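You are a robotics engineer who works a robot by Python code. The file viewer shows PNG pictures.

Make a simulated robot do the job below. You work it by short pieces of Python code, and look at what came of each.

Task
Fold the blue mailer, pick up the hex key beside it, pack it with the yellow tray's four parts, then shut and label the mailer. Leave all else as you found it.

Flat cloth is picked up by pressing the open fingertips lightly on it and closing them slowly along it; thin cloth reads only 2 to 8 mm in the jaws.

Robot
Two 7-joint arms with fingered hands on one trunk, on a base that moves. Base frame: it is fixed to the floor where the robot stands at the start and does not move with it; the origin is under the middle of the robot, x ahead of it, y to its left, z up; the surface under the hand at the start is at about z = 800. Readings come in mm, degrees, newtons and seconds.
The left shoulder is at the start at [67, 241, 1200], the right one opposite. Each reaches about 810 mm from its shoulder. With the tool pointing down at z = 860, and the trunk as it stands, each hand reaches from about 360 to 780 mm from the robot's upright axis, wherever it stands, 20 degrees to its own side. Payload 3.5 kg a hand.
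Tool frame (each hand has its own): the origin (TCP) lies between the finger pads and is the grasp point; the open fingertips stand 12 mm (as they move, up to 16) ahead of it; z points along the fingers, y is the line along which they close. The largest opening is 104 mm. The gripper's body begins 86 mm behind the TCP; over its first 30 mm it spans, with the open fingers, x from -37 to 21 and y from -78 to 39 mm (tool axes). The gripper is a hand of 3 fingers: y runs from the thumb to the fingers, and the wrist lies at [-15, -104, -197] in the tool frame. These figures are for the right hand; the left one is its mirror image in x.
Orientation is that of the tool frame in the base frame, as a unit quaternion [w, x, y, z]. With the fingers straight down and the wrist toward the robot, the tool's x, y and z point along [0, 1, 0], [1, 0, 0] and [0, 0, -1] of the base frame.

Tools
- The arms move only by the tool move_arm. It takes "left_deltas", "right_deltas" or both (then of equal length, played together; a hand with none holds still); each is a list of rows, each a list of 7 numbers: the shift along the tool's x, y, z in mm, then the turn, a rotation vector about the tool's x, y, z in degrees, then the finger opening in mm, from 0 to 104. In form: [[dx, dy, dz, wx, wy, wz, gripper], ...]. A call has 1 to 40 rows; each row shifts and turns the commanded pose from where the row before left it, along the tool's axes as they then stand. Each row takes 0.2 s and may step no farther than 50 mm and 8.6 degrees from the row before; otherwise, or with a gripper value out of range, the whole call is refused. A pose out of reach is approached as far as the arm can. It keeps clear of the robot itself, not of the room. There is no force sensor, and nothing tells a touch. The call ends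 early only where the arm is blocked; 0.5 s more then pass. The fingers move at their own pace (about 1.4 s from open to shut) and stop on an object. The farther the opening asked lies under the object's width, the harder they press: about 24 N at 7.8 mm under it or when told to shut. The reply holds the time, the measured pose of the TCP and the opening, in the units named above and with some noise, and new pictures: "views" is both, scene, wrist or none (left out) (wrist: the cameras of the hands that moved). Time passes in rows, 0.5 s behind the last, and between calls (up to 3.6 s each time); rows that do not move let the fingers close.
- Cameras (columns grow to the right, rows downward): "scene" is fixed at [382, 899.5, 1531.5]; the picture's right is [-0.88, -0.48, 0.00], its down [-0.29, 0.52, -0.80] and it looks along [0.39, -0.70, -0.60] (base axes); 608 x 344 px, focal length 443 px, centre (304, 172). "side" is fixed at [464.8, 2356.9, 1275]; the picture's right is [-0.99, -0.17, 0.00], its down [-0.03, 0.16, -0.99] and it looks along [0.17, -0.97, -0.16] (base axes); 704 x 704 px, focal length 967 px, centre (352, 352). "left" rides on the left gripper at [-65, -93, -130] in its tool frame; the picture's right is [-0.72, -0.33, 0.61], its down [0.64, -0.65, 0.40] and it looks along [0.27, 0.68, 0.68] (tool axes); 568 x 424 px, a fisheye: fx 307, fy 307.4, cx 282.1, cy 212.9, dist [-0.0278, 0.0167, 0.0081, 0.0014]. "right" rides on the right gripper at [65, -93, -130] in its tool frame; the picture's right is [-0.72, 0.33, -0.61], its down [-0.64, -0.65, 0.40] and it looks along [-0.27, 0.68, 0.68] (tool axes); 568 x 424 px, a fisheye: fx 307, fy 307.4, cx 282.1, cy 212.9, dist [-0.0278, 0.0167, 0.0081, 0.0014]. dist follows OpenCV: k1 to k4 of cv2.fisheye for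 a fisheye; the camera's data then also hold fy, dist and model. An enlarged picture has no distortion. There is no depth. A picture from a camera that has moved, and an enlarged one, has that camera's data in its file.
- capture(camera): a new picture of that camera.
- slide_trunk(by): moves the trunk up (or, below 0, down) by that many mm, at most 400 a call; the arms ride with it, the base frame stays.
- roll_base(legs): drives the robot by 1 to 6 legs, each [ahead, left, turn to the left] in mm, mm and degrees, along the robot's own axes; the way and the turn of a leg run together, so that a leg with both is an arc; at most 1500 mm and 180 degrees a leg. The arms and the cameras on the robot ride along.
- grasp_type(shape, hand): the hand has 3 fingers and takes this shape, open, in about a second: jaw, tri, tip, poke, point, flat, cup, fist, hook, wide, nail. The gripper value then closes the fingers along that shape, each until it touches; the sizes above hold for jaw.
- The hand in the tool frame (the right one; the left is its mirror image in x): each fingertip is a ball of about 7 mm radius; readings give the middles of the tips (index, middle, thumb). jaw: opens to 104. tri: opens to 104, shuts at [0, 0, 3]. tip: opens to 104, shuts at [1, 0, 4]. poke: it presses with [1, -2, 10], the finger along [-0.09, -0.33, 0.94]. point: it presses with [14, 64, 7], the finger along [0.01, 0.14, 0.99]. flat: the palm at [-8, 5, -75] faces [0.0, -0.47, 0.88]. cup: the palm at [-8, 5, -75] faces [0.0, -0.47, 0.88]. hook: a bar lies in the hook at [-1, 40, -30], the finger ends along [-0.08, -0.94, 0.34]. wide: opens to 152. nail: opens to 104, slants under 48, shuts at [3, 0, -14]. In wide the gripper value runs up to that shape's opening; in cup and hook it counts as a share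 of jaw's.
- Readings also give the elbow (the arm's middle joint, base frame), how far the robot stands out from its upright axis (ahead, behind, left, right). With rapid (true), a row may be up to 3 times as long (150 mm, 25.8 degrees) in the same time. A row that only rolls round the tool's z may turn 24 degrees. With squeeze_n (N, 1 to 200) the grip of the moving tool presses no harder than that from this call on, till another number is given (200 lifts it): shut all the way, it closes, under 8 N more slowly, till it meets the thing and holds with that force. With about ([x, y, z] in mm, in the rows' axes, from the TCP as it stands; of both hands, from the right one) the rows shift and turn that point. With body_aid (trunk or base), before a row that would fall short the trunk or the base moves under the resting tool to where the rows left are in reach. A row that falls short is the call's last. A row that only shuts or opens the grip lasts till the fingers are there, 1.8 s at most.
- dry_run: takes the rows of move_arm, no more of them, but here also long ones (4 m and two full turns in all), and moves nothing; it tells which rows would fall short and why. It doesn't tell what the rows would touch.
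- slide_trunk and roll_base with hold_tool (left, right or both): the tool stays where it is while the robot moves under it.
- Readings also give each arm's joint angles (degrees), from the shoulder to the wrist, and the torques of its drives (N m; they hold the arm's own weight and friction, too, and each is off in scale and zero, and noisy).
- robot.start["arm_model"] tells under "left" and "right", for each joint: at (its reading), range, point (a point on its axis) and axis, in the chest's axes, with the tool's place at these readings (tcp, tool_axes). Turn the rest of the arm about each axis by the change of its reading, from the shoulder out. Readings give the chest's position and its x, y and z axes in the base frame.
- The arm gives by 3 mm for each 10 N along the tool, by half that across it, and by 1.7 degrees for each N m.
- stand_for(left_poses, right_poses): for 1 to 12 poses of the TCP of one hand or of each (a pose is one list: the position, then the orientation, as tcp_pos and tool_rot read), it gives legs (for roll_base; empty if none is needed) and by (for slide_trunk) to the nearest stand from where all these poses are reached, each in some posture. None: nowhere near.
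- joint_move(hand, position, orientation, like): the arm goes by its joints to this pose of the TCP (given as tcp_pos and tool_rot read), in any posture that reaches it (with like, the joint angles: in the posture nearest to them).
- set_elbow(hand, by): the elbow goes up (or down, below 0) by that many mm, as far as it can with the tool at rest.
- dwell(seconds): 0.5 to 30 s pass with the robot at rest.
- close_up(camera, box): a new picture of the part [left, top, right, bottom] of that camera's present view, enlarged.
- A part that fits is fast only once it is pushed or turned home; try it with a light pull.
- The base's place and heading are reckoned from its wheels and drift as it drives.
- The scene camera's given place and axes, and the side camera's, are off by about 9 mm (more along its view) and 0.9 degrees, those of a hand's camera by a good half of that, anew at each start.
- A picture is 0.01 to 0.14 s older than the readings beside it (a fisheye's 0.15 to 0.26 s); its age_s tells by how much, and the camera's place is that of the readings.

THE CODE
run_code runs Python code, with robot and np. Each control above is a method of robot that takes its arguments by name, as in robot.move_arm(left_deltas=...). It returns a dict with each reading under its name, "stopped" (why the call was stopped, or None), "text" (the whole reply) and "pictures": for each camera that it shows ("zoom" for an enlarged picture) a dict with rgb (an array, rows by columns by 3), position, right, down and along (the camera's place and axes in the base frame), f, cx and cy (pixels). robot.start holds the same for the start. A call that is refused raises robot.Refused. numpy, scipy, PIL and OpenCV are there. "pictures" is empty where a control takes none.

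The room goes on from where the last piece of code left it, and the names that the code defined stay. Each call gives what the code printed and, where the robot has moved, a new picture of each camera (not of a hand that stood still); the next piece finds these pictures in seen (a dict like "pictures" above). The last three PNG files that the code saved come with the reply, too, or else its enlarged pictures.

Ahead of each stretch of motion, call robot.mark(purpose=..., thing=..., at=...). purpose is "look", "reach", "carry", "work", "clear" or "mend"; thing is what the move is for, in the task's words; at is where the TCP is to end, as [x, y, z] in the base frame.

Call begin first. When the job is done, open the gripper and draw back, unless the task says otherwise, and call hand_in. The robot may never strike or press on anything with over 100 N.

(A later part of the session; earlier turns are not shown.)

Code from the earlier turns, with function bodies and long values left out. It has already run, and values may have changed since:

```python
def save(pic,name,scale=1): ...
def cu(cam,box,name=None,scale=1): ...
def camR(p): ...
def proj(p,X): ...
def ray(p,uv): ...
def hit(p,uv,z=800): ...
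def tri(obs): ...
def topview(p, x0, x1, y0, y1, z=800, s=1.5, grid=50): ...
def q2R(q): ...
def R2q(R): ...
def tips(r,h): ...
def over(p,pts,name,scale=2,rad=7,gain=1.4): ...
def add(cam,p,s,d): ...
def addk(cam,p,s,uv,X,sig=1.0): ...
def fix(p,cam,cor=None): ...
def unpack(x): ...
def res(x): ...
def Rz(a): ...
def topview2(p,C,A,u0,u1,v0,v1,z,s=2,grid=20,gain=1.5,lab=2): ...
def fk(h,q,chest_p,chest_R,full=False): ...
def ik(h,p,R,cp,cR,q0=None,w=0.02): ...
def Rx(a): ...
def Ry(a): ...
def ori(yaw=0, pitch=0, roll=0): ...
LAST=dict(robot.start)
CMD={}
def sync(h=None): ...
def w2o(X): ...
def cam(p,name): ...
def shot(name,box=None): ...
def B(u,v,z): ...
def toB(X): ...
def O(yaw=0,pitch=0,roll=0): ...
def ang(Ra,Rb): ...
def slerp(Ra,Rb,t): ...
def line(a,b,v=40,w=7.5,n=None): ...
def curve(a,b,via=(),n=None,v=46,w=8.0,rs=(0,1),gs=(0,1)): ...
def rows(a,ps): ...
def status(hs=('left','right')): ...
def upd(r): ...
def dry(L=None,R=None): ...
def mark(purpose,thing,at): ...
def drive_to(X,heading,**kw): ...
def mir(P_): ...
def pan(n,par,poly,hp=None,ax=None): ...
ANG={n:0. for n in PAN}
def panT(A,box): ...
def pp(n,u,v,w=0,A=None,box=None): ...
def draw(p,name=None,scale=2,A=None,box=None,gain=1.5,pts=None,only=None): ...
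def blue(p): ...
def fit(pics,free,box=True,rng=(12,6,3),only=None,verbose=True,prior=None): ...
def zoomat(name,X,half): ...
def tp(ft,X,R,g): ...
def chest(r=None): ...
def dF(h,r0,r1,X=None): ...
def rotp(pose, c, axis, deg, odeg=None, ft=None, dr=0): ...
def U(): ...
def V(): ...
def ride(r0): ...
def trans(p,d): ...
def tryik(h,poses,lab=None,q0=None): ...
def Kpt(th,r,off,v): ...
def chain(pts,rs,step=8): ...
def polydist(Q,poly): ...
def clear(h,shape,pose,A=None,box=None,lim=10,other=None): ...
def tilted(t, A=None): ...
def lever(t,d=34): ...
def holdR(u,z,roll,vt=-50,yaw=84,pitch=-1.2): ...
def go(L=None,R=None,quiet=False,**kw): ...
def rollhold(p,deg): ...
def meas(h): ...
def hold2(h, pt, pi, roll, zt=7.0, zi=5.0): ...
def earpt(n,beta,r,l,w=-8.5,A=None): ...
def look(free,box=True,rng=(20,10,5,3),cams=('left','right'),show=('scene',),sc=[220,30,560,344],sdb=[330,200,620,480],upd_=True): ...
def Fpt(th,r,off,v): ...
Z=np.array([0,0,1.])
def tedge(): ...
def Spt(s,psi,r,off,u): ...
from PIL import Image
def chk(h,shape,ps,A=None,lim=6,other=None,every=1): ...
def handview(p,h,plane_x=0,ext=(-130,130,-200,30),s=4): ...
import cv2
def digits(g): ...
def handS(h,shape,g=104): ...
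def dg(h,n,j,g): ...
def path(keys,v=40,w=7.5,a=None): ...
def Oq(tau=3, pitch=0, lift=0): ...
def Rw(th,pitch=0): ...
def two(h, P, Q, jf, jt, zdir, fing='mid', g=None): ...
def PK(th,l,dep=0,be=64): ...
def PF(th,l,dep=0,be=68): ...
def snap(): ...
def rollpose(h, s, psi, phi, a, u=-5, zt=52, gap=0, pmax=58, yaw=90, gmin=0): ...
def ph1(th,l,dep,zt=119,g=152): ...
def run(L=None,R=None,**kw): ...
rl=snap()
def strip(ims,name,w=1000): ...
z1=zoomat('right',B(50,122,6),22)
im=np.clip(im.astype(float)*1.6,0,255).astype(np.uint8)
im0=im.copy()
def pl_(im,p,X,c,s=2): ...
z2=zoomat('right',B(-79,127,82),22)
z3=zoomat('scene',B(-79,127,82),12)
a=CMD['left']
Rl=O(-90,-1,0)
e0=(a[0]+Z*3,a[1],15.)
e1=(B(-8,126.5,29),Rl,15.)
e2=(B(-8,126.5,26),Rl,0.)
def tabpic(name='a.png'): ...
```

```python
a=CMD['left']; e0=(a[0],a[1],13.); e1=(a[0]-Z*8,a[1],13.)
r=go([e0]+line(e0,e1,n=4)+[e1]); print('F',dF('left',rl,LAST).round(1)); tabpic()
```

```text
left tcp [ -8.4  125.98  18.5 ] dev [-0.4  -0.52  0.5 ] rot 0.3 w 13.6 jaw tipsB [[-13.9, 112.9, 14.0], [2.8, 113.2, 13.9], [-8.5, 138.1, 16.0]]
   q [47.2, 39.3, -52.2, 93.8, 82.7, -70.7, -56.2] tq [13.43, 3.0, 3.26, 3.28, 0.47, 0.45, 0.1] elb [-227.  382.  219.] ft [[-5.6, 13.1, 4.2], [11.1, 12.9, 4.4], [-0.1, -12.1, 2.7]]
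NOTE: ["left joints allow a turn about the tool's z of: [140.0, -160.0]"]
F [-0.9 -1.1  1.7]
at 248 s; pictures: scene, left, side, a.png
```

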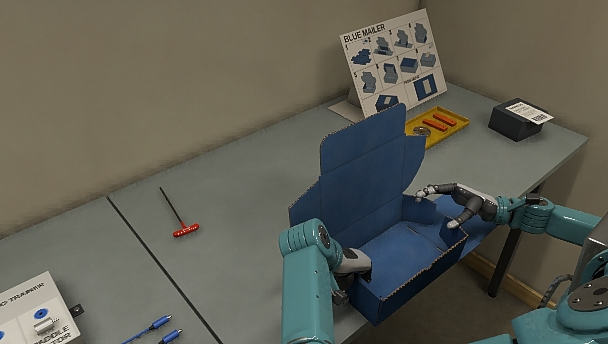

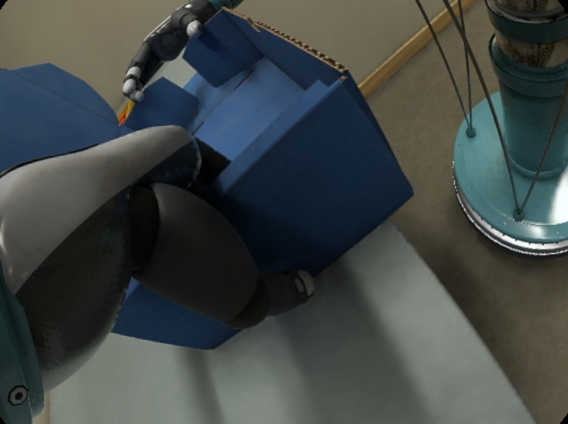

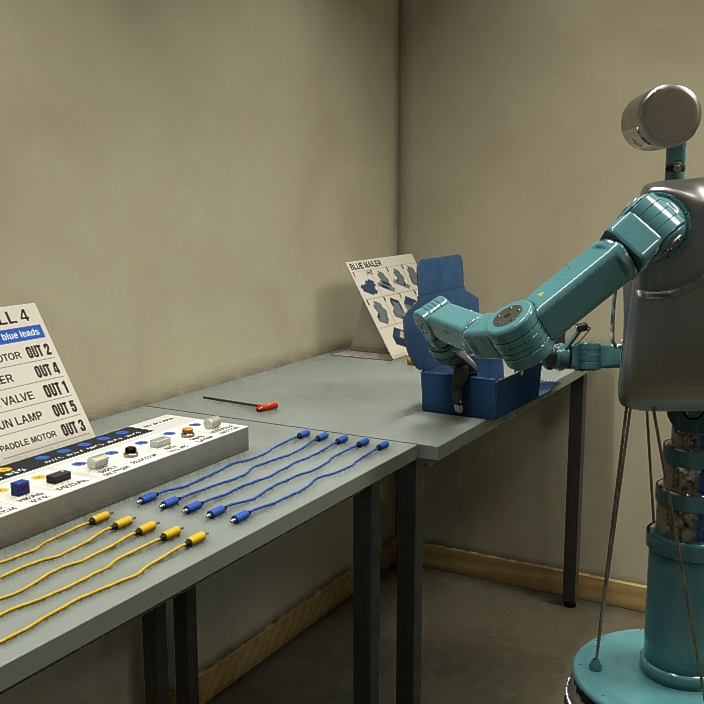

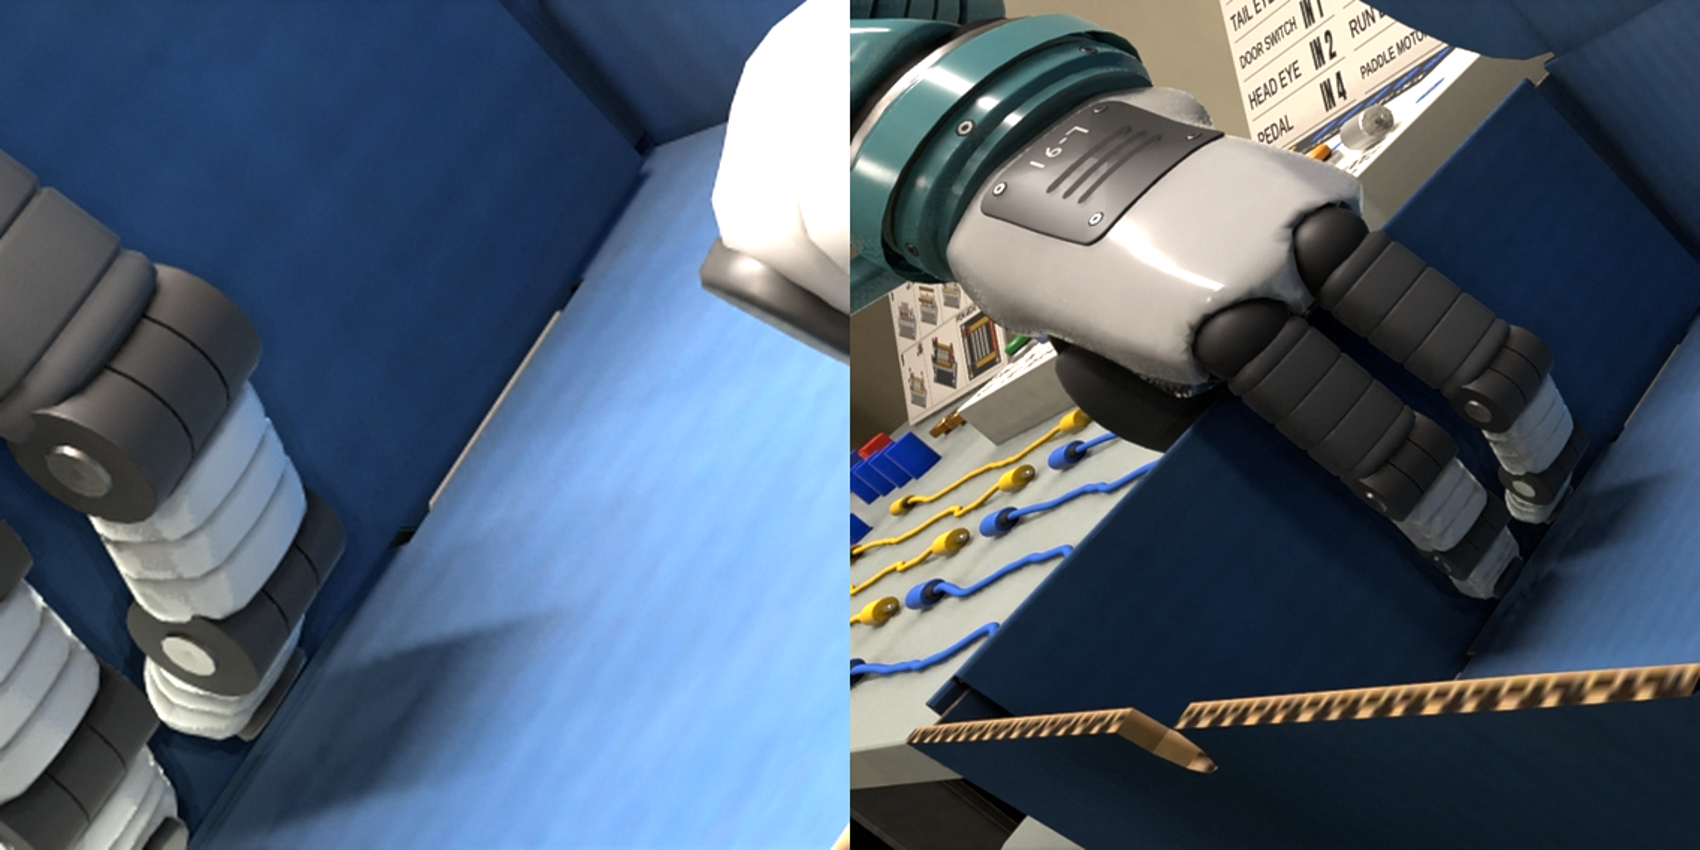

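```python
ANG.update(SL=90,TL=90,IL=90,FEL=90,KEL=90,F=84.5,K=84.5,KER=60,FER=70)
a=CMD['left']; g1=(B(-6,126.5,66),O(-90,3,0),13.); g2=(g1[0],g1[1],0.); g3=(g1[0]-Z*5.5,O(-90,-6,0),0.)
L=line(a,g1,v=16)+[g2]+line(g2,g3,n=3)
def saloon(be,l=55,z=46,tau=14):
    zd_=V()*np.cos(np.radians(tau))-Z*np.sin(np.radians(tau))
    P=earpt('KER',be,z-8,l,-8.5); Q=earpt('FER',be,z,l,-9.5)
    return two('right',P,Q,3,3,zd_)
SP=[saloon(b_) for b_ in (52,70,90,110,128,143,156)]
for b_,p in zip((52,70,90,110,128,143,156),SP): print(b_,toB(p[0]).round(),round(p[2]),clear('right','wide',p,dict(ANG,KER=max(b_,60),FER=max(b_,70)),lim=7))
b=CMD['right']; s0=(SP[0][0]-V()*8,SP[0][1],SP[0][2])
R_=curve(b,s0,via=[b[0]+Z*32,b[0]+Z*30-V()*75,s0[0]-V()*25+Z*15],gs=(0.3,1),rs=(0,0.8),v=25)
chk('right','wide',R_,lim=5)
mark('reach','blue mailer (hold the left wall)',g3[0]); run(L); print('F',dF('left',rl,LAST).round(1))
mark('reach','blue mailer (right ears)',s0[0]); run(None,R_)
pics=look(['F','K'],show=('left','right'),rng=(6,3),sc=[260,100,500,344]); tabpic('c.png')
```

```text
52 [  -1. -170.   53.] 81 {'idx:KER': 3.2}
70 [  -1. -156.   54.] 59 {'mid:KER': -0.0, 'idx:KER': -4.3, 'thb:FER': -0.0}
90 [  -0. -138.   55.] 47 {'mid:KER': -0.0, 'idx:KER': -3.6, 'thb:FER': -0.0}
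110 [  -0. -119.   55.] 47 {'mid:KER': 0.0, 'idx:KER': -2.4, 'thb:FER': -0.0}
128 [  -0. -102.   54.] 59 {'mid:KER': 0.0, 'idx:KER': -1.0, 'thb:FER': 0.0}
143 [ -0. -90.  53.] 76 {'mid:KER': 0.0, 'idx:KER': 0.3, 'thb:FER': 0.0}
156 [ -0. -82.  52.] 96 {'mid:KER': 0.0, 'idx:KER': 1.5, 'thb:FER': 0.0}
right 0 [  -1. -137.   98.] {'mid:KER': 4.4, 'thb:FER': 1.0}
dry 8 rows: every row is in reach
left fingertips at the last pose, as now bent (base frame): [[582.0, 366.0, 855.0], [599.0, 361.0, 855.0], [597.0, 388.0, 860.0]]
left tcp [ -5.2  125.16  64.3 ] dev [ 0.8  -1.34  3.8 ] rot 0.4 w 5.3 jaw tipsB [[-6.3, 117.4, 59.8], [5.2, 117.5, 60.8], [-3.6, 135.3, 64.0]]
   q [54.1, 39.7, -54.3, 98.8, 81.4, -76.7, -47.2] tq [13.29, 5.16, 2.92, 0.82, -0.91, -0.03, -0.16] elb [-204.  385.  244.] ft [[-1.1, 8.2, 3.7], [10.4, 8.0, 2.8], [1.6, -10.1, 1.3]]
NOTE: ["left joints allow a turn about the tool's z of: [150.0, -120.0]"]
F [ 1.8  3.4 -2.1]
dry 6 rows: every row is in reach
right fingertips at the last pose, as now bent (base frame): [[539.0, 78.0, 858.0], [538.0, 74.0, 842.0], [444.0, 113.0, 857.0]]
right tcp [  -0.67 -178.14   50.8 ] dev [ 0.09 -0.49 -2.22] rot 0.3 w 81.5 wide tipsB [[45.5, -172.1, 56.7], [47.2, -176.3, 40.3], [-49.5, -176.5, 49.0]]
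   q [0.1, 35.4, -14.4, 97.3, 118.4, -33.5, -12.0] tq [4.04, 6.36, 3.09, 3.88, 0.55, 0.03, 0.21] elb [-365. -446.  147.] ft [[5.5, 46.4, 4.2], [-11.5, 47.5, 4.0], [0.4, -48.8, 2.3]]
NOTE: ["right joints allow a turn about the tool's z of: [20.0, -100.0]"]
fit n 1358 med res 1.10 box [554.98 257.89 -21.36] d [1.09 2.19] -0.59 {'F': np.float64(86.3), 'K': np.float64(85.5)}
at 252 s; pictures: scene, right, left, side, a.png, b.png, c.png
```

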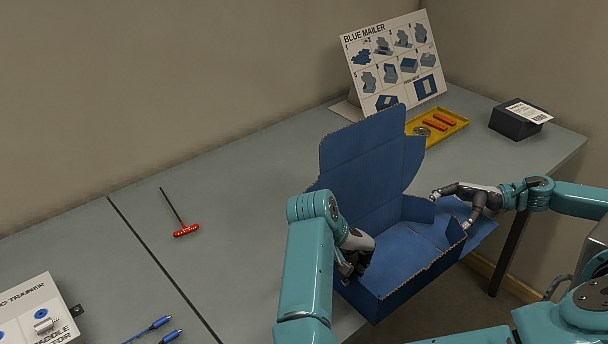

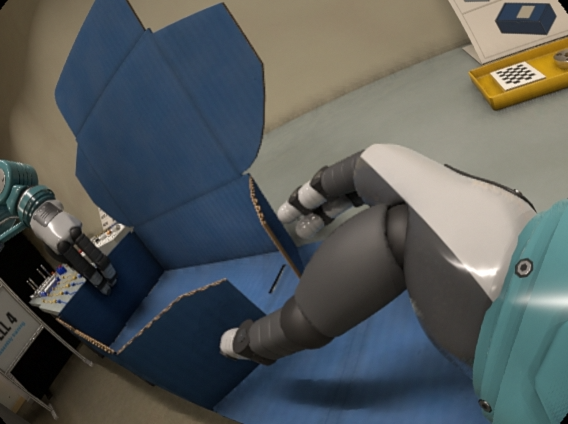

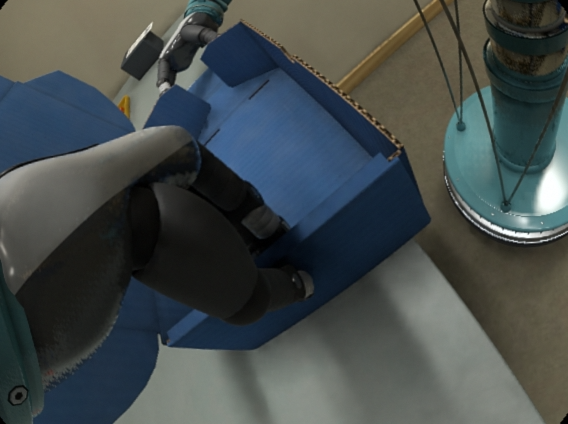

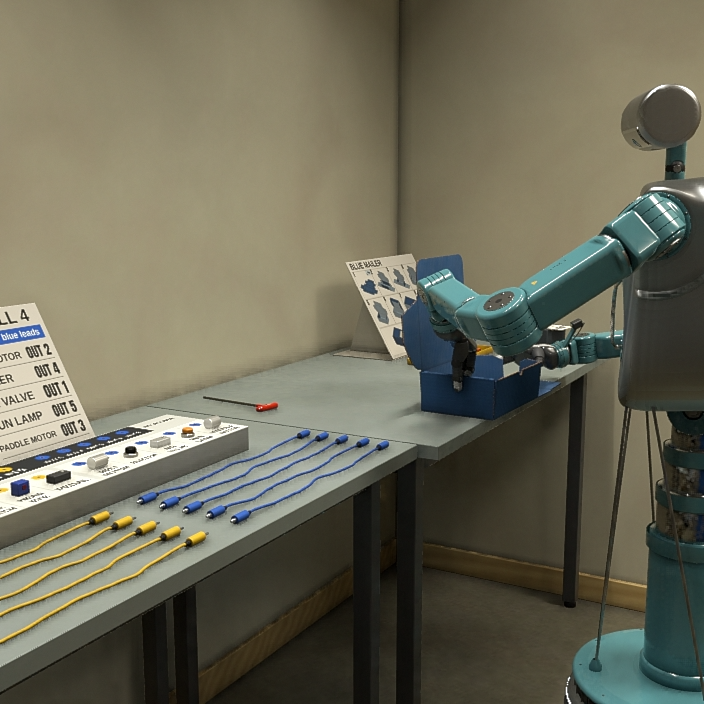

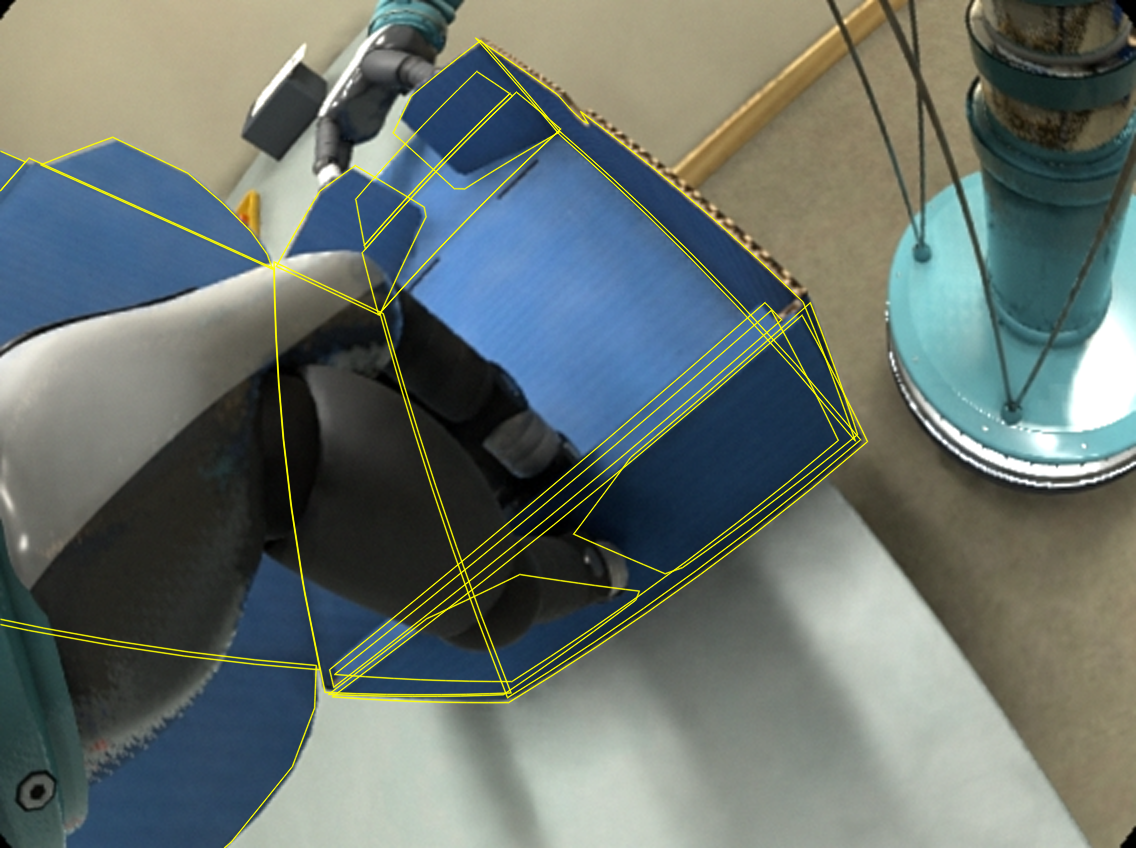

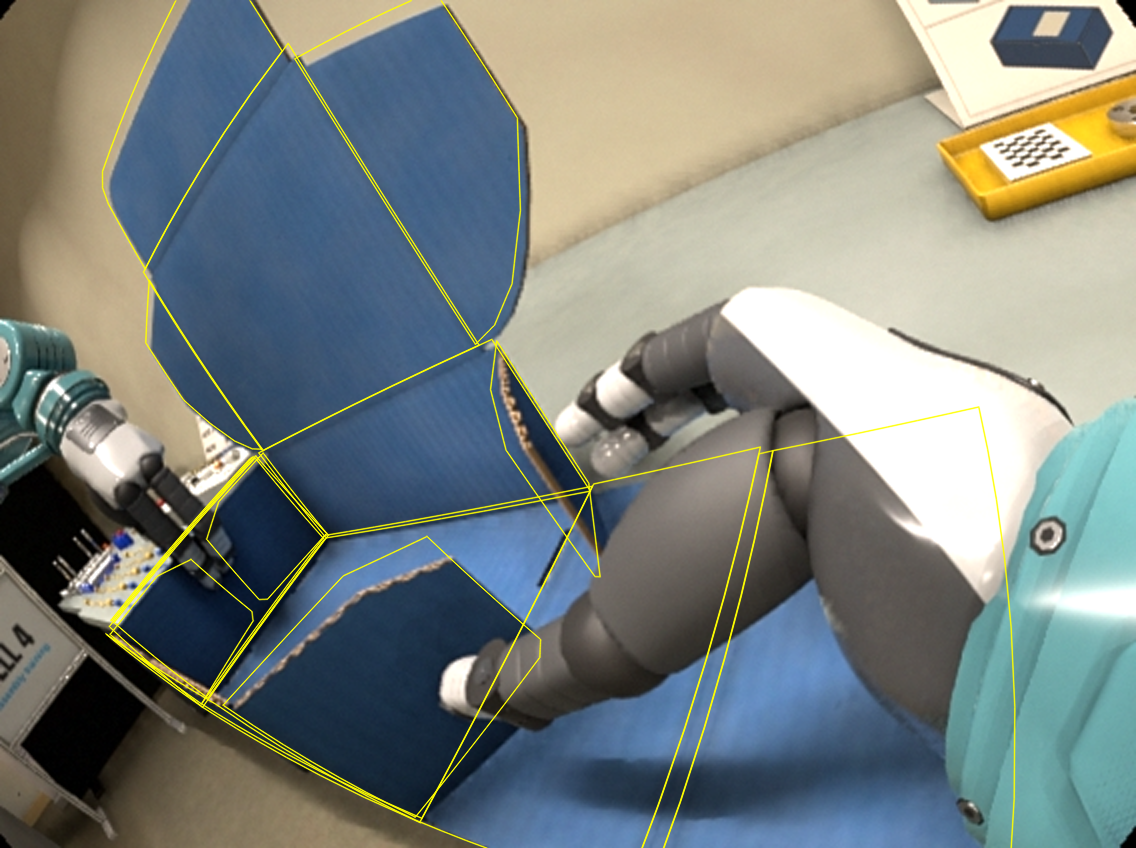

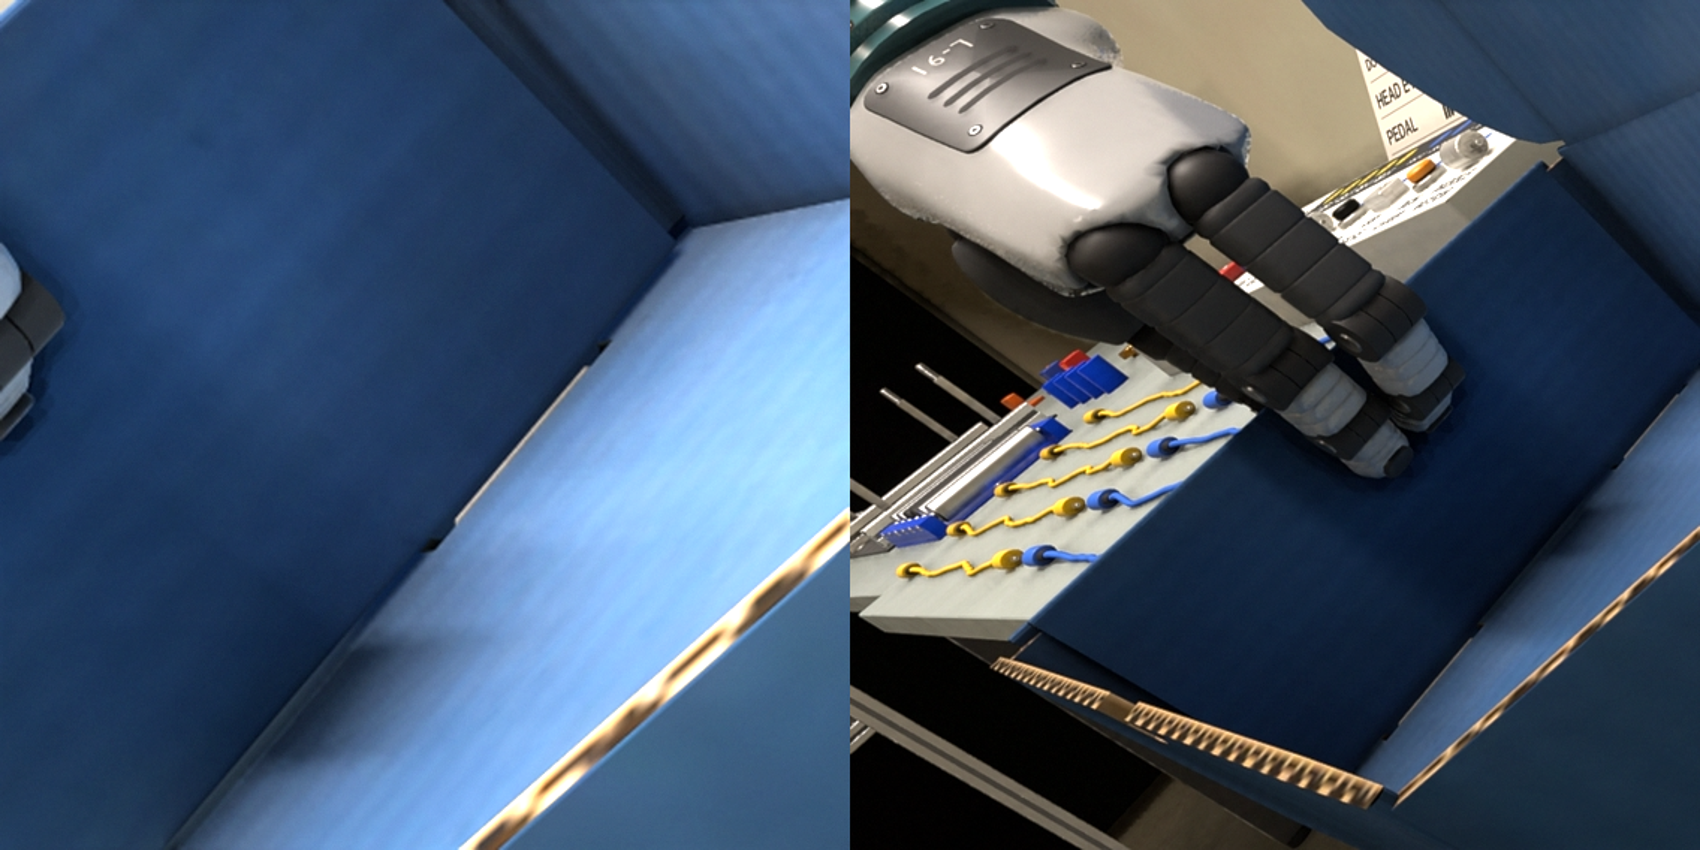

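```python
ANG.update(F=85,K=85)
bl=(56,72,90,110,128,143,156); SP=[saloon(b_) for b_ in bl]
SP=[(p[0]+Z*2,p[1],p[2]) for p in SP]
rr=snap(); mark('work','blue mailer (fold both right ears in)',SP[-1][0])
S=path(SP,v=9,a=CMD['right']); run(None,S+[S[-1]]); print('F',dF('right',rr,LAST).round(1))
ANG.update(KER=156,FER=156)
pics=look(['F','K'],show=('left','right','scene'),rng=(6,3),sc=[330,130,500,300])
```

```text
dry 15 rows: every row is in reach
right fingertips at the last pose, as now bent (base frame): [[570.0, 170.0, 859.0], [570.0, 166.0, 842.0], [480.0, 202.0, 850.0]]
right tcp [ -0.01 -82.03  53.3 ] dev [-0.    0.01 -0.78] rot 0.6 w 102.3 wide tipsB [[53.6, -75.5, 59.8], [52.5, -80.4, 44.2], [-58.5, -80.4, 52.1]]
   q [7.8, 32.0, -32.0, 101.1, 103.6, -16.3, 1.1] tq [4.46, 4.04, 2.67, 4.61, 0.34, 0.06, 0.18] elb [-333. -429.  138.] ft [[5.7, 53.9, 4.8], [-10.5, 52.1, 3.8], [1.5, -58.5, 1.8]]
NOTE: ["right joints allow a turn about the tool's z of: [0.0, 0.0]"]
F [ 3.6  6.5 -1.3]
fit n 1143 med res 1.08 box [555.02 257.27 -21.33] d [ 0.27 -0.56] 0.03 {'F': np.float64(85.2), 'K': np.float64(85.3)}
at 255 s; pictures: scene, right, side, a.png, b.png, c.png
```

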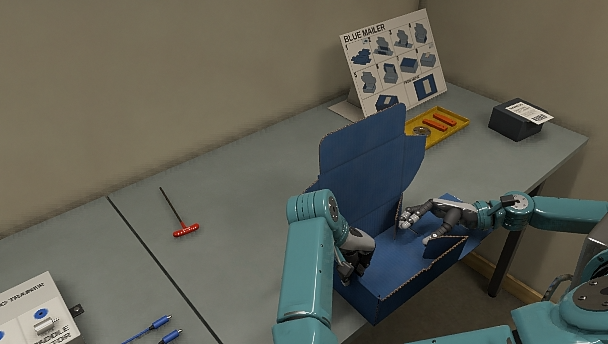

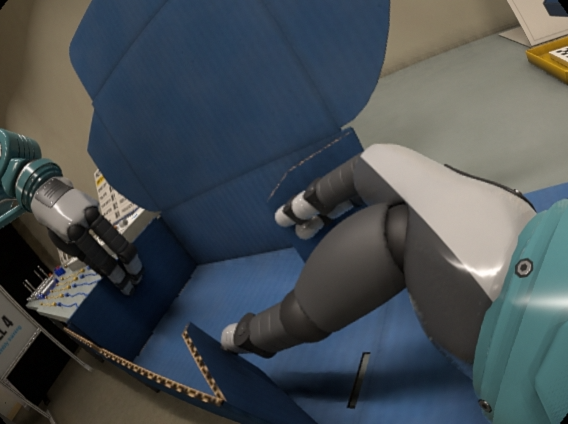

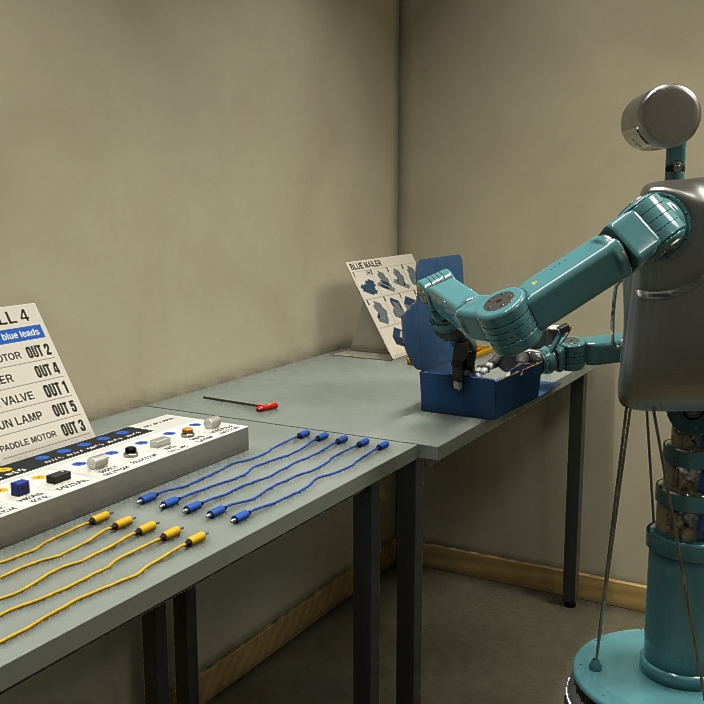

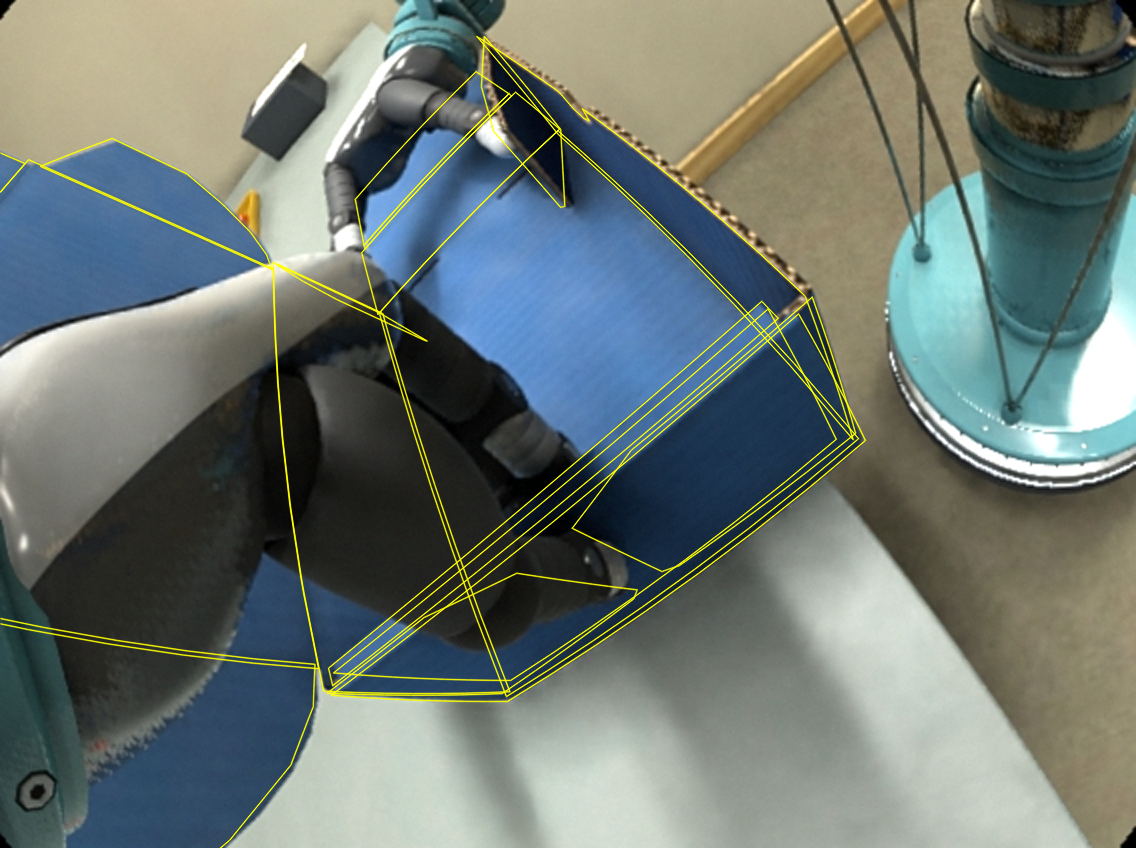

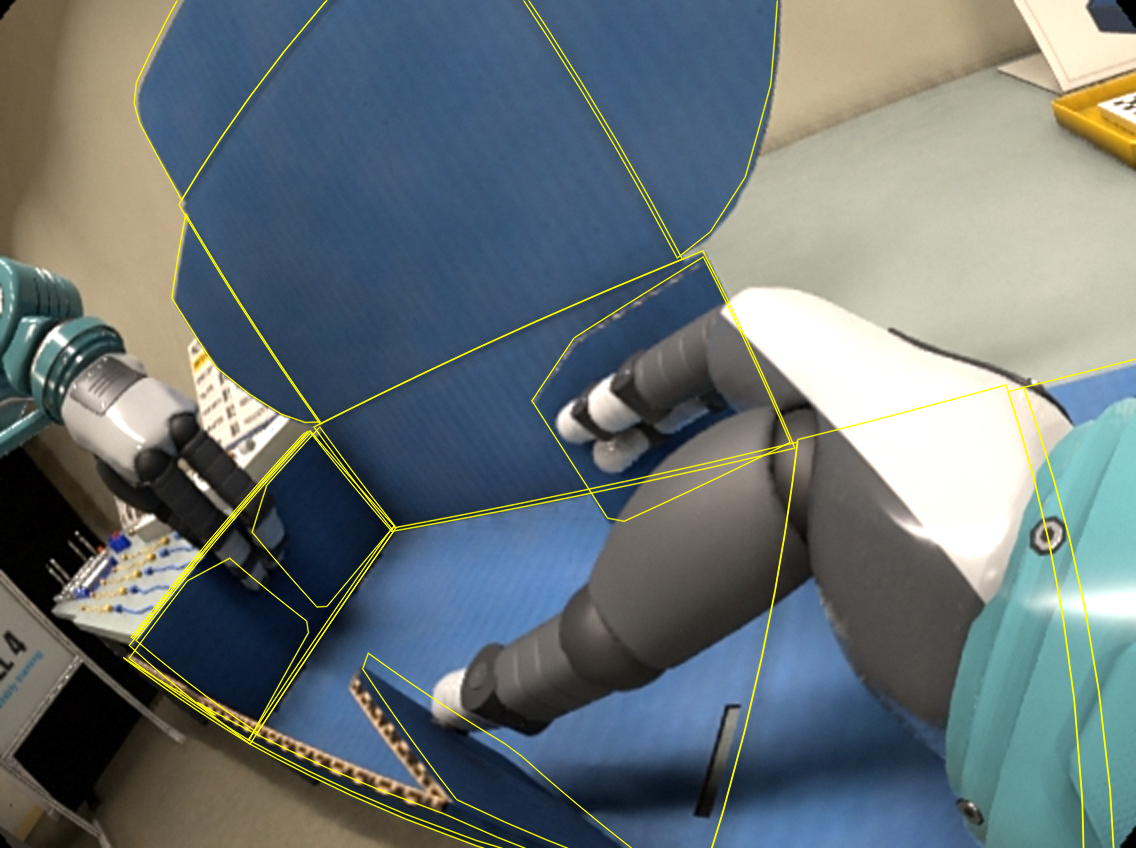

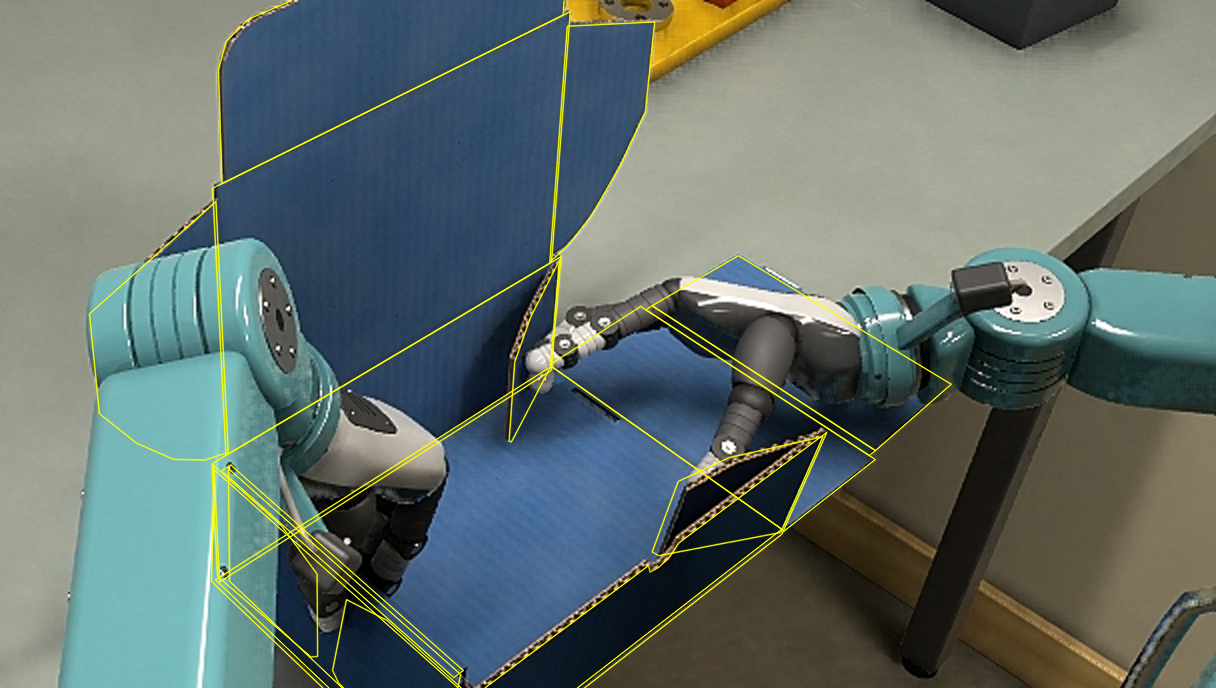

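```python
e=CMD['right']; p170=saloon(169); p170=(p170[0]+Z*2,p170[1],p170[2]); print(p170[2])
outS=[p170,p170,p170]+path([SP[5],SP[4],SP[3],SP[2],SP[1]],v=14,a=p170)
Aw=dict(ANG,KER=88,FER=88)
def liftpose(psi,u,r,yaw,pit,g,phi=0):
    A=dict(Aw,SR=max(psi,0),TR=phi/2,IR=phi/2)
    X=Spt(-1,psi,r,8.5,u) if phi==0 else pp('IR',u,-(130+r),-8.5,A)
    return tp(dg('right','mid',3,g),X,O(yaw,pit,0),g),A
LK=[(-2,-66,145,35,58,104),(4,-66,145,35,58,104),(12,-62,145,38,58,100),(22,-58,146,43,58,92),(33,-54,147,50,58,84),(44,-46,148,58,58,77),(53,-36,148,66,58,75)]
LP=[liftpose(*k) for k in LK]
for k,(p,A_) in zip(LK,LP): print(k,toB(p[0]).round(),clear('right','wide',p,A_,lim=10))
keysR=[(61,5,57,52,73),(70,12,55,52,77),(80,20,53,52,80),(90,30,52,54,83),(90,45,50,55,86),(90,60,50,54,88),(90,75,50,53,90),(90,90,50,52,90),(90,105,51,49,90),(90,120,53,45,90),(90,135,56,39,90),(90,150,58,33,90),(90,162,60,29,90)]
ANG.update(KER=88,FER=88)
RPR=[rollpose('right',-1,ps_,ph,a_,u=max(-10,-28+4*i)if i<5 else -10,zt=zt,yaw=yw) for i,(ps_,ph,a_,zt,yw) in enumerate(keysR)]
for kx,(p,A_) in zip(keysR,RPR): print(kx,toB(p[0]).round(),round(p[2]),round(np.degrees(np.arcsin(p[1][2,1]))),{k:v for k,v in clear('right','wide',p,A_,lim=6).items() if k[-2:] not in('IR','SR','ER')})
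b=outS[-1]; l0=LP[0][0]
Tin=curve(b,l0,via=[b[0]-V()*70+Z*15-U()*20,B(-150,-300,70),l0[0]-U()*45+Z*5],rs=(0.1,0.85),gs=(0.2,0.8))
chk('right','wide',Tin,Aw,lim=10); print(len(Tin))
TL_=path([p for p,_ in LP[1:]]+[p for p,_ in RPR[:5]],v=18,a=l0)
dry(None,outS+Tin); tryik('right',[p for p,_ in LP[::2]]+[p for p,_ in RPR[::3]]); dry(None,outS+Tin+TL_); tedge()
```

```text
118.02777460780807
(-2, -66, 145, 35, 58, 104) [-101. -285.  -60.] {'mid:IR': -6.8, 'mid:table': 9.2, 'idx:IR': 1.6}
(4, -66, 145, 35, 58, 104) [-101. -286.  -45.] {'mid:IR': -7.1, 'mid:table': 9.5, 'idx:IR': -0.8}
(12, -62, 145, 38, 58, 100) [ -95. -286.  -23.] {'mid:IR': -6.4, 'idx:IR': -4.5}
(22, -58, 146, 43, 58, 92) [ -89. -282.    5.] {'mid:IR': -7.2, 'idx:IR': -7.2}
(33, -54, 147, 50, 58, 84) [ -81. -273.   35.] {'mid:IR': -7.7, 'idx:IR': -7.2}
(44, -46, 148, 58, 58, 77) [ -70. -260.   62.] {'mid:IR': -4.8, 'idx:IR': -7.1}
(53, -36, 148, 66, 58, 75) [ -57. -246.   79.] {'mid:IR': -1.8, 'idx:IR': -4.7}
(61, 5, 57, 52, 73) [ -20. -229.   93.] 75 58 {}
(70, 12, 55, 52, 77) [ -18. -201.  104.] 75 58 {}
(80, 20, 53, 52, 80) [ -17. -169.  108.] 75 58 {}
(90, 30, 52, 54, 83) [ -16. -136.  105.] 75 58 {}
(90, 45, 50, 55, 86) [ -14. -124.   98.] 71 58 {}
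(90, 60, 50, 54, 88) [ -13. -116.   92.] 70 52 {}
(90, 75, 50, 53, 90) [ -13. -112.   86.] 67 44 {}
(90, 90, 50, 52, 90) [ -12. -109.   79.] 63 35 {}
(90, 105, 51, 49, 90) [ -12. -108.   71.] 59 27 {}
(90, 120, 53, 45, 90) [ -13. -108.   61.] 54 19 {}
(90, 135, 56, 39, 90) [ -12. -109.   51.] 47 12 {}
(90, 150, 58, 33, 90) [ -12. -113.   41.] 37 7 {}
(90, 162, 60, 29, 90) [ -12. -118.   35.] 27 1 {}
right 9 [-126. -285.  -25.] {'mid:IR': 5.7}
right 10 [-123. -286.  -40.] {'mid:IR': 0.5}
right 11 [-116. -286.  -51.] {'mid:IR': -0.5, 'idx:IR': 8.9}
right 12 [-108. -286.  -58.] {'mid:IR': -2.8, 'idx:IR': 6.1}
right 13 [-101. -285.  -60.] {'mid:IR': -6.8, 'mid:table': 9.2, 'idx:IR': 2.2}
14
dry 26 rows: every row is in reach
right fingertips at the last pose, as now bent (base frame): [[385.0, 42.0, 775.0], [390.0, 25.0, 779.0], [334.0, 23.0, 692.0]]
0 err 0.0 [ -6  52 -52  82  41  61  -6] elb [-384. -511.  199.] wr [-274. -426.  -44.]
1 err 0.0 [ -7  59 -51  91  43  57  -6] elb [-378. -534.  227.] wr [-261. -435.   -7.]
2 err 0.0 [  0  69 -52 100  36  53   5] elb [-351. -559.  270.] wr [-213. -454.   51.]
3 err 0.0 [ 18  71 -57  99  17  52  29] elb [-315. -559.  282.] wr [-134. -456.   95.]
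4 err 0.0 [ 31  65 -62  92   7  54  44] elb [-280. -544.  268.] wr [ -71. -446.  109.]
5 err 0.0 [ 43  54 -69  92  -3  49  54] elb [-231. -506.  244.] wr [ -28. -359.  121.]
6 err 0.0 [ 58  51 -81  92 -17  43  69] elb [-190. -493.  269.] wr [   3. -324.  157.]
7 err 0.0 [  87   47 -112  101  -36   25   98] elb [-135. -474.  348.] wr [   3. -271.  214.]
8 err 0.0 [ 106   31 -138  102  -39   15  115] elb [ -91. -408.  421.] wr [   3. -227.  230.]
dry 47 rows: every row is in reach
right fingertips at the last pose, as now bent (base frame): [[504.0, 178.0, 934.0], [520.0, 171.0, 938.0], [486.0, 126.0, 851.0]]
table edge u at v= [(-300, -48.9), (-130, -55.0), (0, -59.6), (130, -64.2), (300, -70.2)]
at 256 s; pictures: scene, right, side
```

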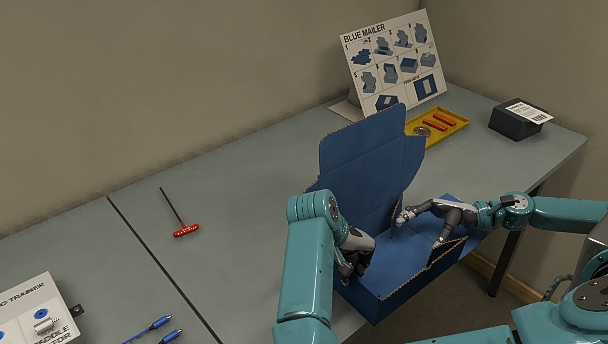

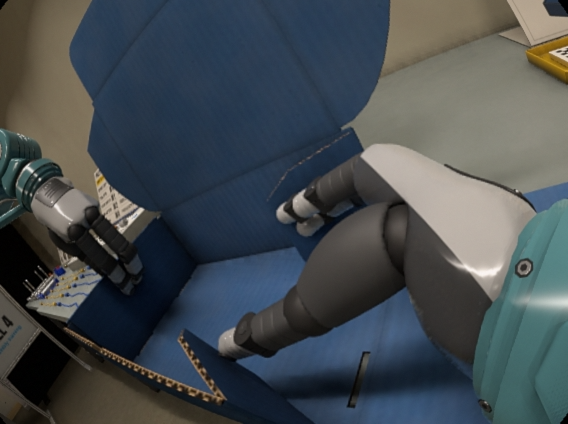

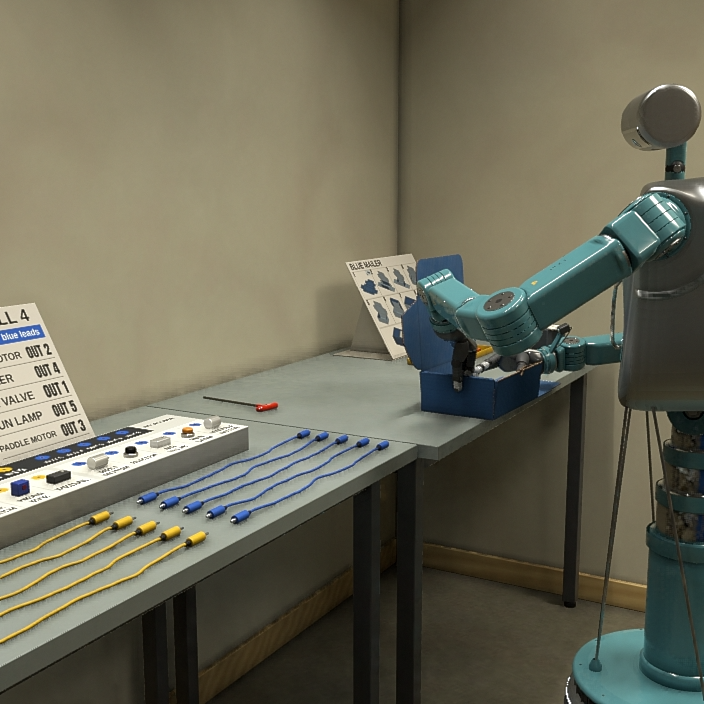

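```python
l0=tp(dg('right','mid',3,104),B(-68,-268,-24),O(35,66,0),104)
Tin=curve(b,l0,via=[b[0]-V()*70+Z*15-U()*20,B(-160,-295,70),l0[0]-U()*50-Z*5],rs=(0.1,0.85),gs=(0.2,0.8))
chk('right','wide',Tin,Aw,lim=8)
run(None,outS)
mark('reach','blue mailer (right side flap)',l0[0]); run(None,Tin)
ANG.update(KER=85,FER=85)
pics=look(['F','K'],show=('left','right','scene'),rng=(6,3),sc=[330,130,540,300])
```

```text
right 9 [-128. -275.  -27.] {'mid:IR': 6.0}
right 10 [-127. -276.  -46.] {'mid:IR': 6.3}
right 14 [ -97. -275.  -76.] {'mid:IR': 5.7}
dry 12 rows: every row is in reach
right fingertips at the last pose, as now bent (base frame): [[545.0, 105.0, 860.0], [548.0, 99.0, 844.0], [451.0, 135.0, 851.0]]
right tcp [  -0.1  -155.14   54.4 ] dev [ 0.73 -1.33 -1.38] rot 0.4 w 55.1 wide tipsB [[34.6, -148.8, 60.7], [35.5, -153.4, 45.5], [-35.8, -153.2, 51.4]]
   q [1.4, 33.8, -17.4, 98.9, 114.9, -30.1, -10.2] tq [3.9, 4.82, 2.96, 4.04, 0.46, 0.12, 0.17] elb [-356. -447.  142.] ft [[5.7, 35.1, 4.2], [-10.2, 35.1, 3.4], [-0.5, -35.7, 3.1]]
NOTE: ["right joints allow a turn about the tool's z of: [10.0, -100.0]"]
dry 15 rows: every row is in reach
right fingertips at the last pose, as now bent (base frame): [[380.0, 47.0, 752.0], [383.0, 30.0, 752.0], [353.0, 34.0, 687.0]]
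right tcp [ -97.39 -274.93  -78.3 ] dev [-0.43 -0.08 -2.03] rot 0.4 w 103.6 wide tipsB [[-79.6, -255.1, -27.5], [-68.7, -268.7, -26.1], [-116.0, -288.1, -134.3]]
   q [-11.3, 2.9, 24.8, 64.5, 131.3, -79.6, -136.4] tq [-0.46, 3.62, 0.85, 3.13, 0.64, -0.52, 0.26] elb [-439. -314.  108.] ft [[6.0, 56.9, 3.4], [-11.4, 58.7, 3.9], [-0.1, -60.4, 1.6]]
NOTE: ["right joints allow a turn about the tool's z of: [30.0, -70.0]"]
fit n 1167 med res 1.31 box [555.22 258.55 -21.28] d [-0.28  1.26] 0.05 {'F': np.float64(85.4), 'K': np.float64(85.1)}
at 263 s; pictures: scene, right, side, a.png, b.png, c.png
```

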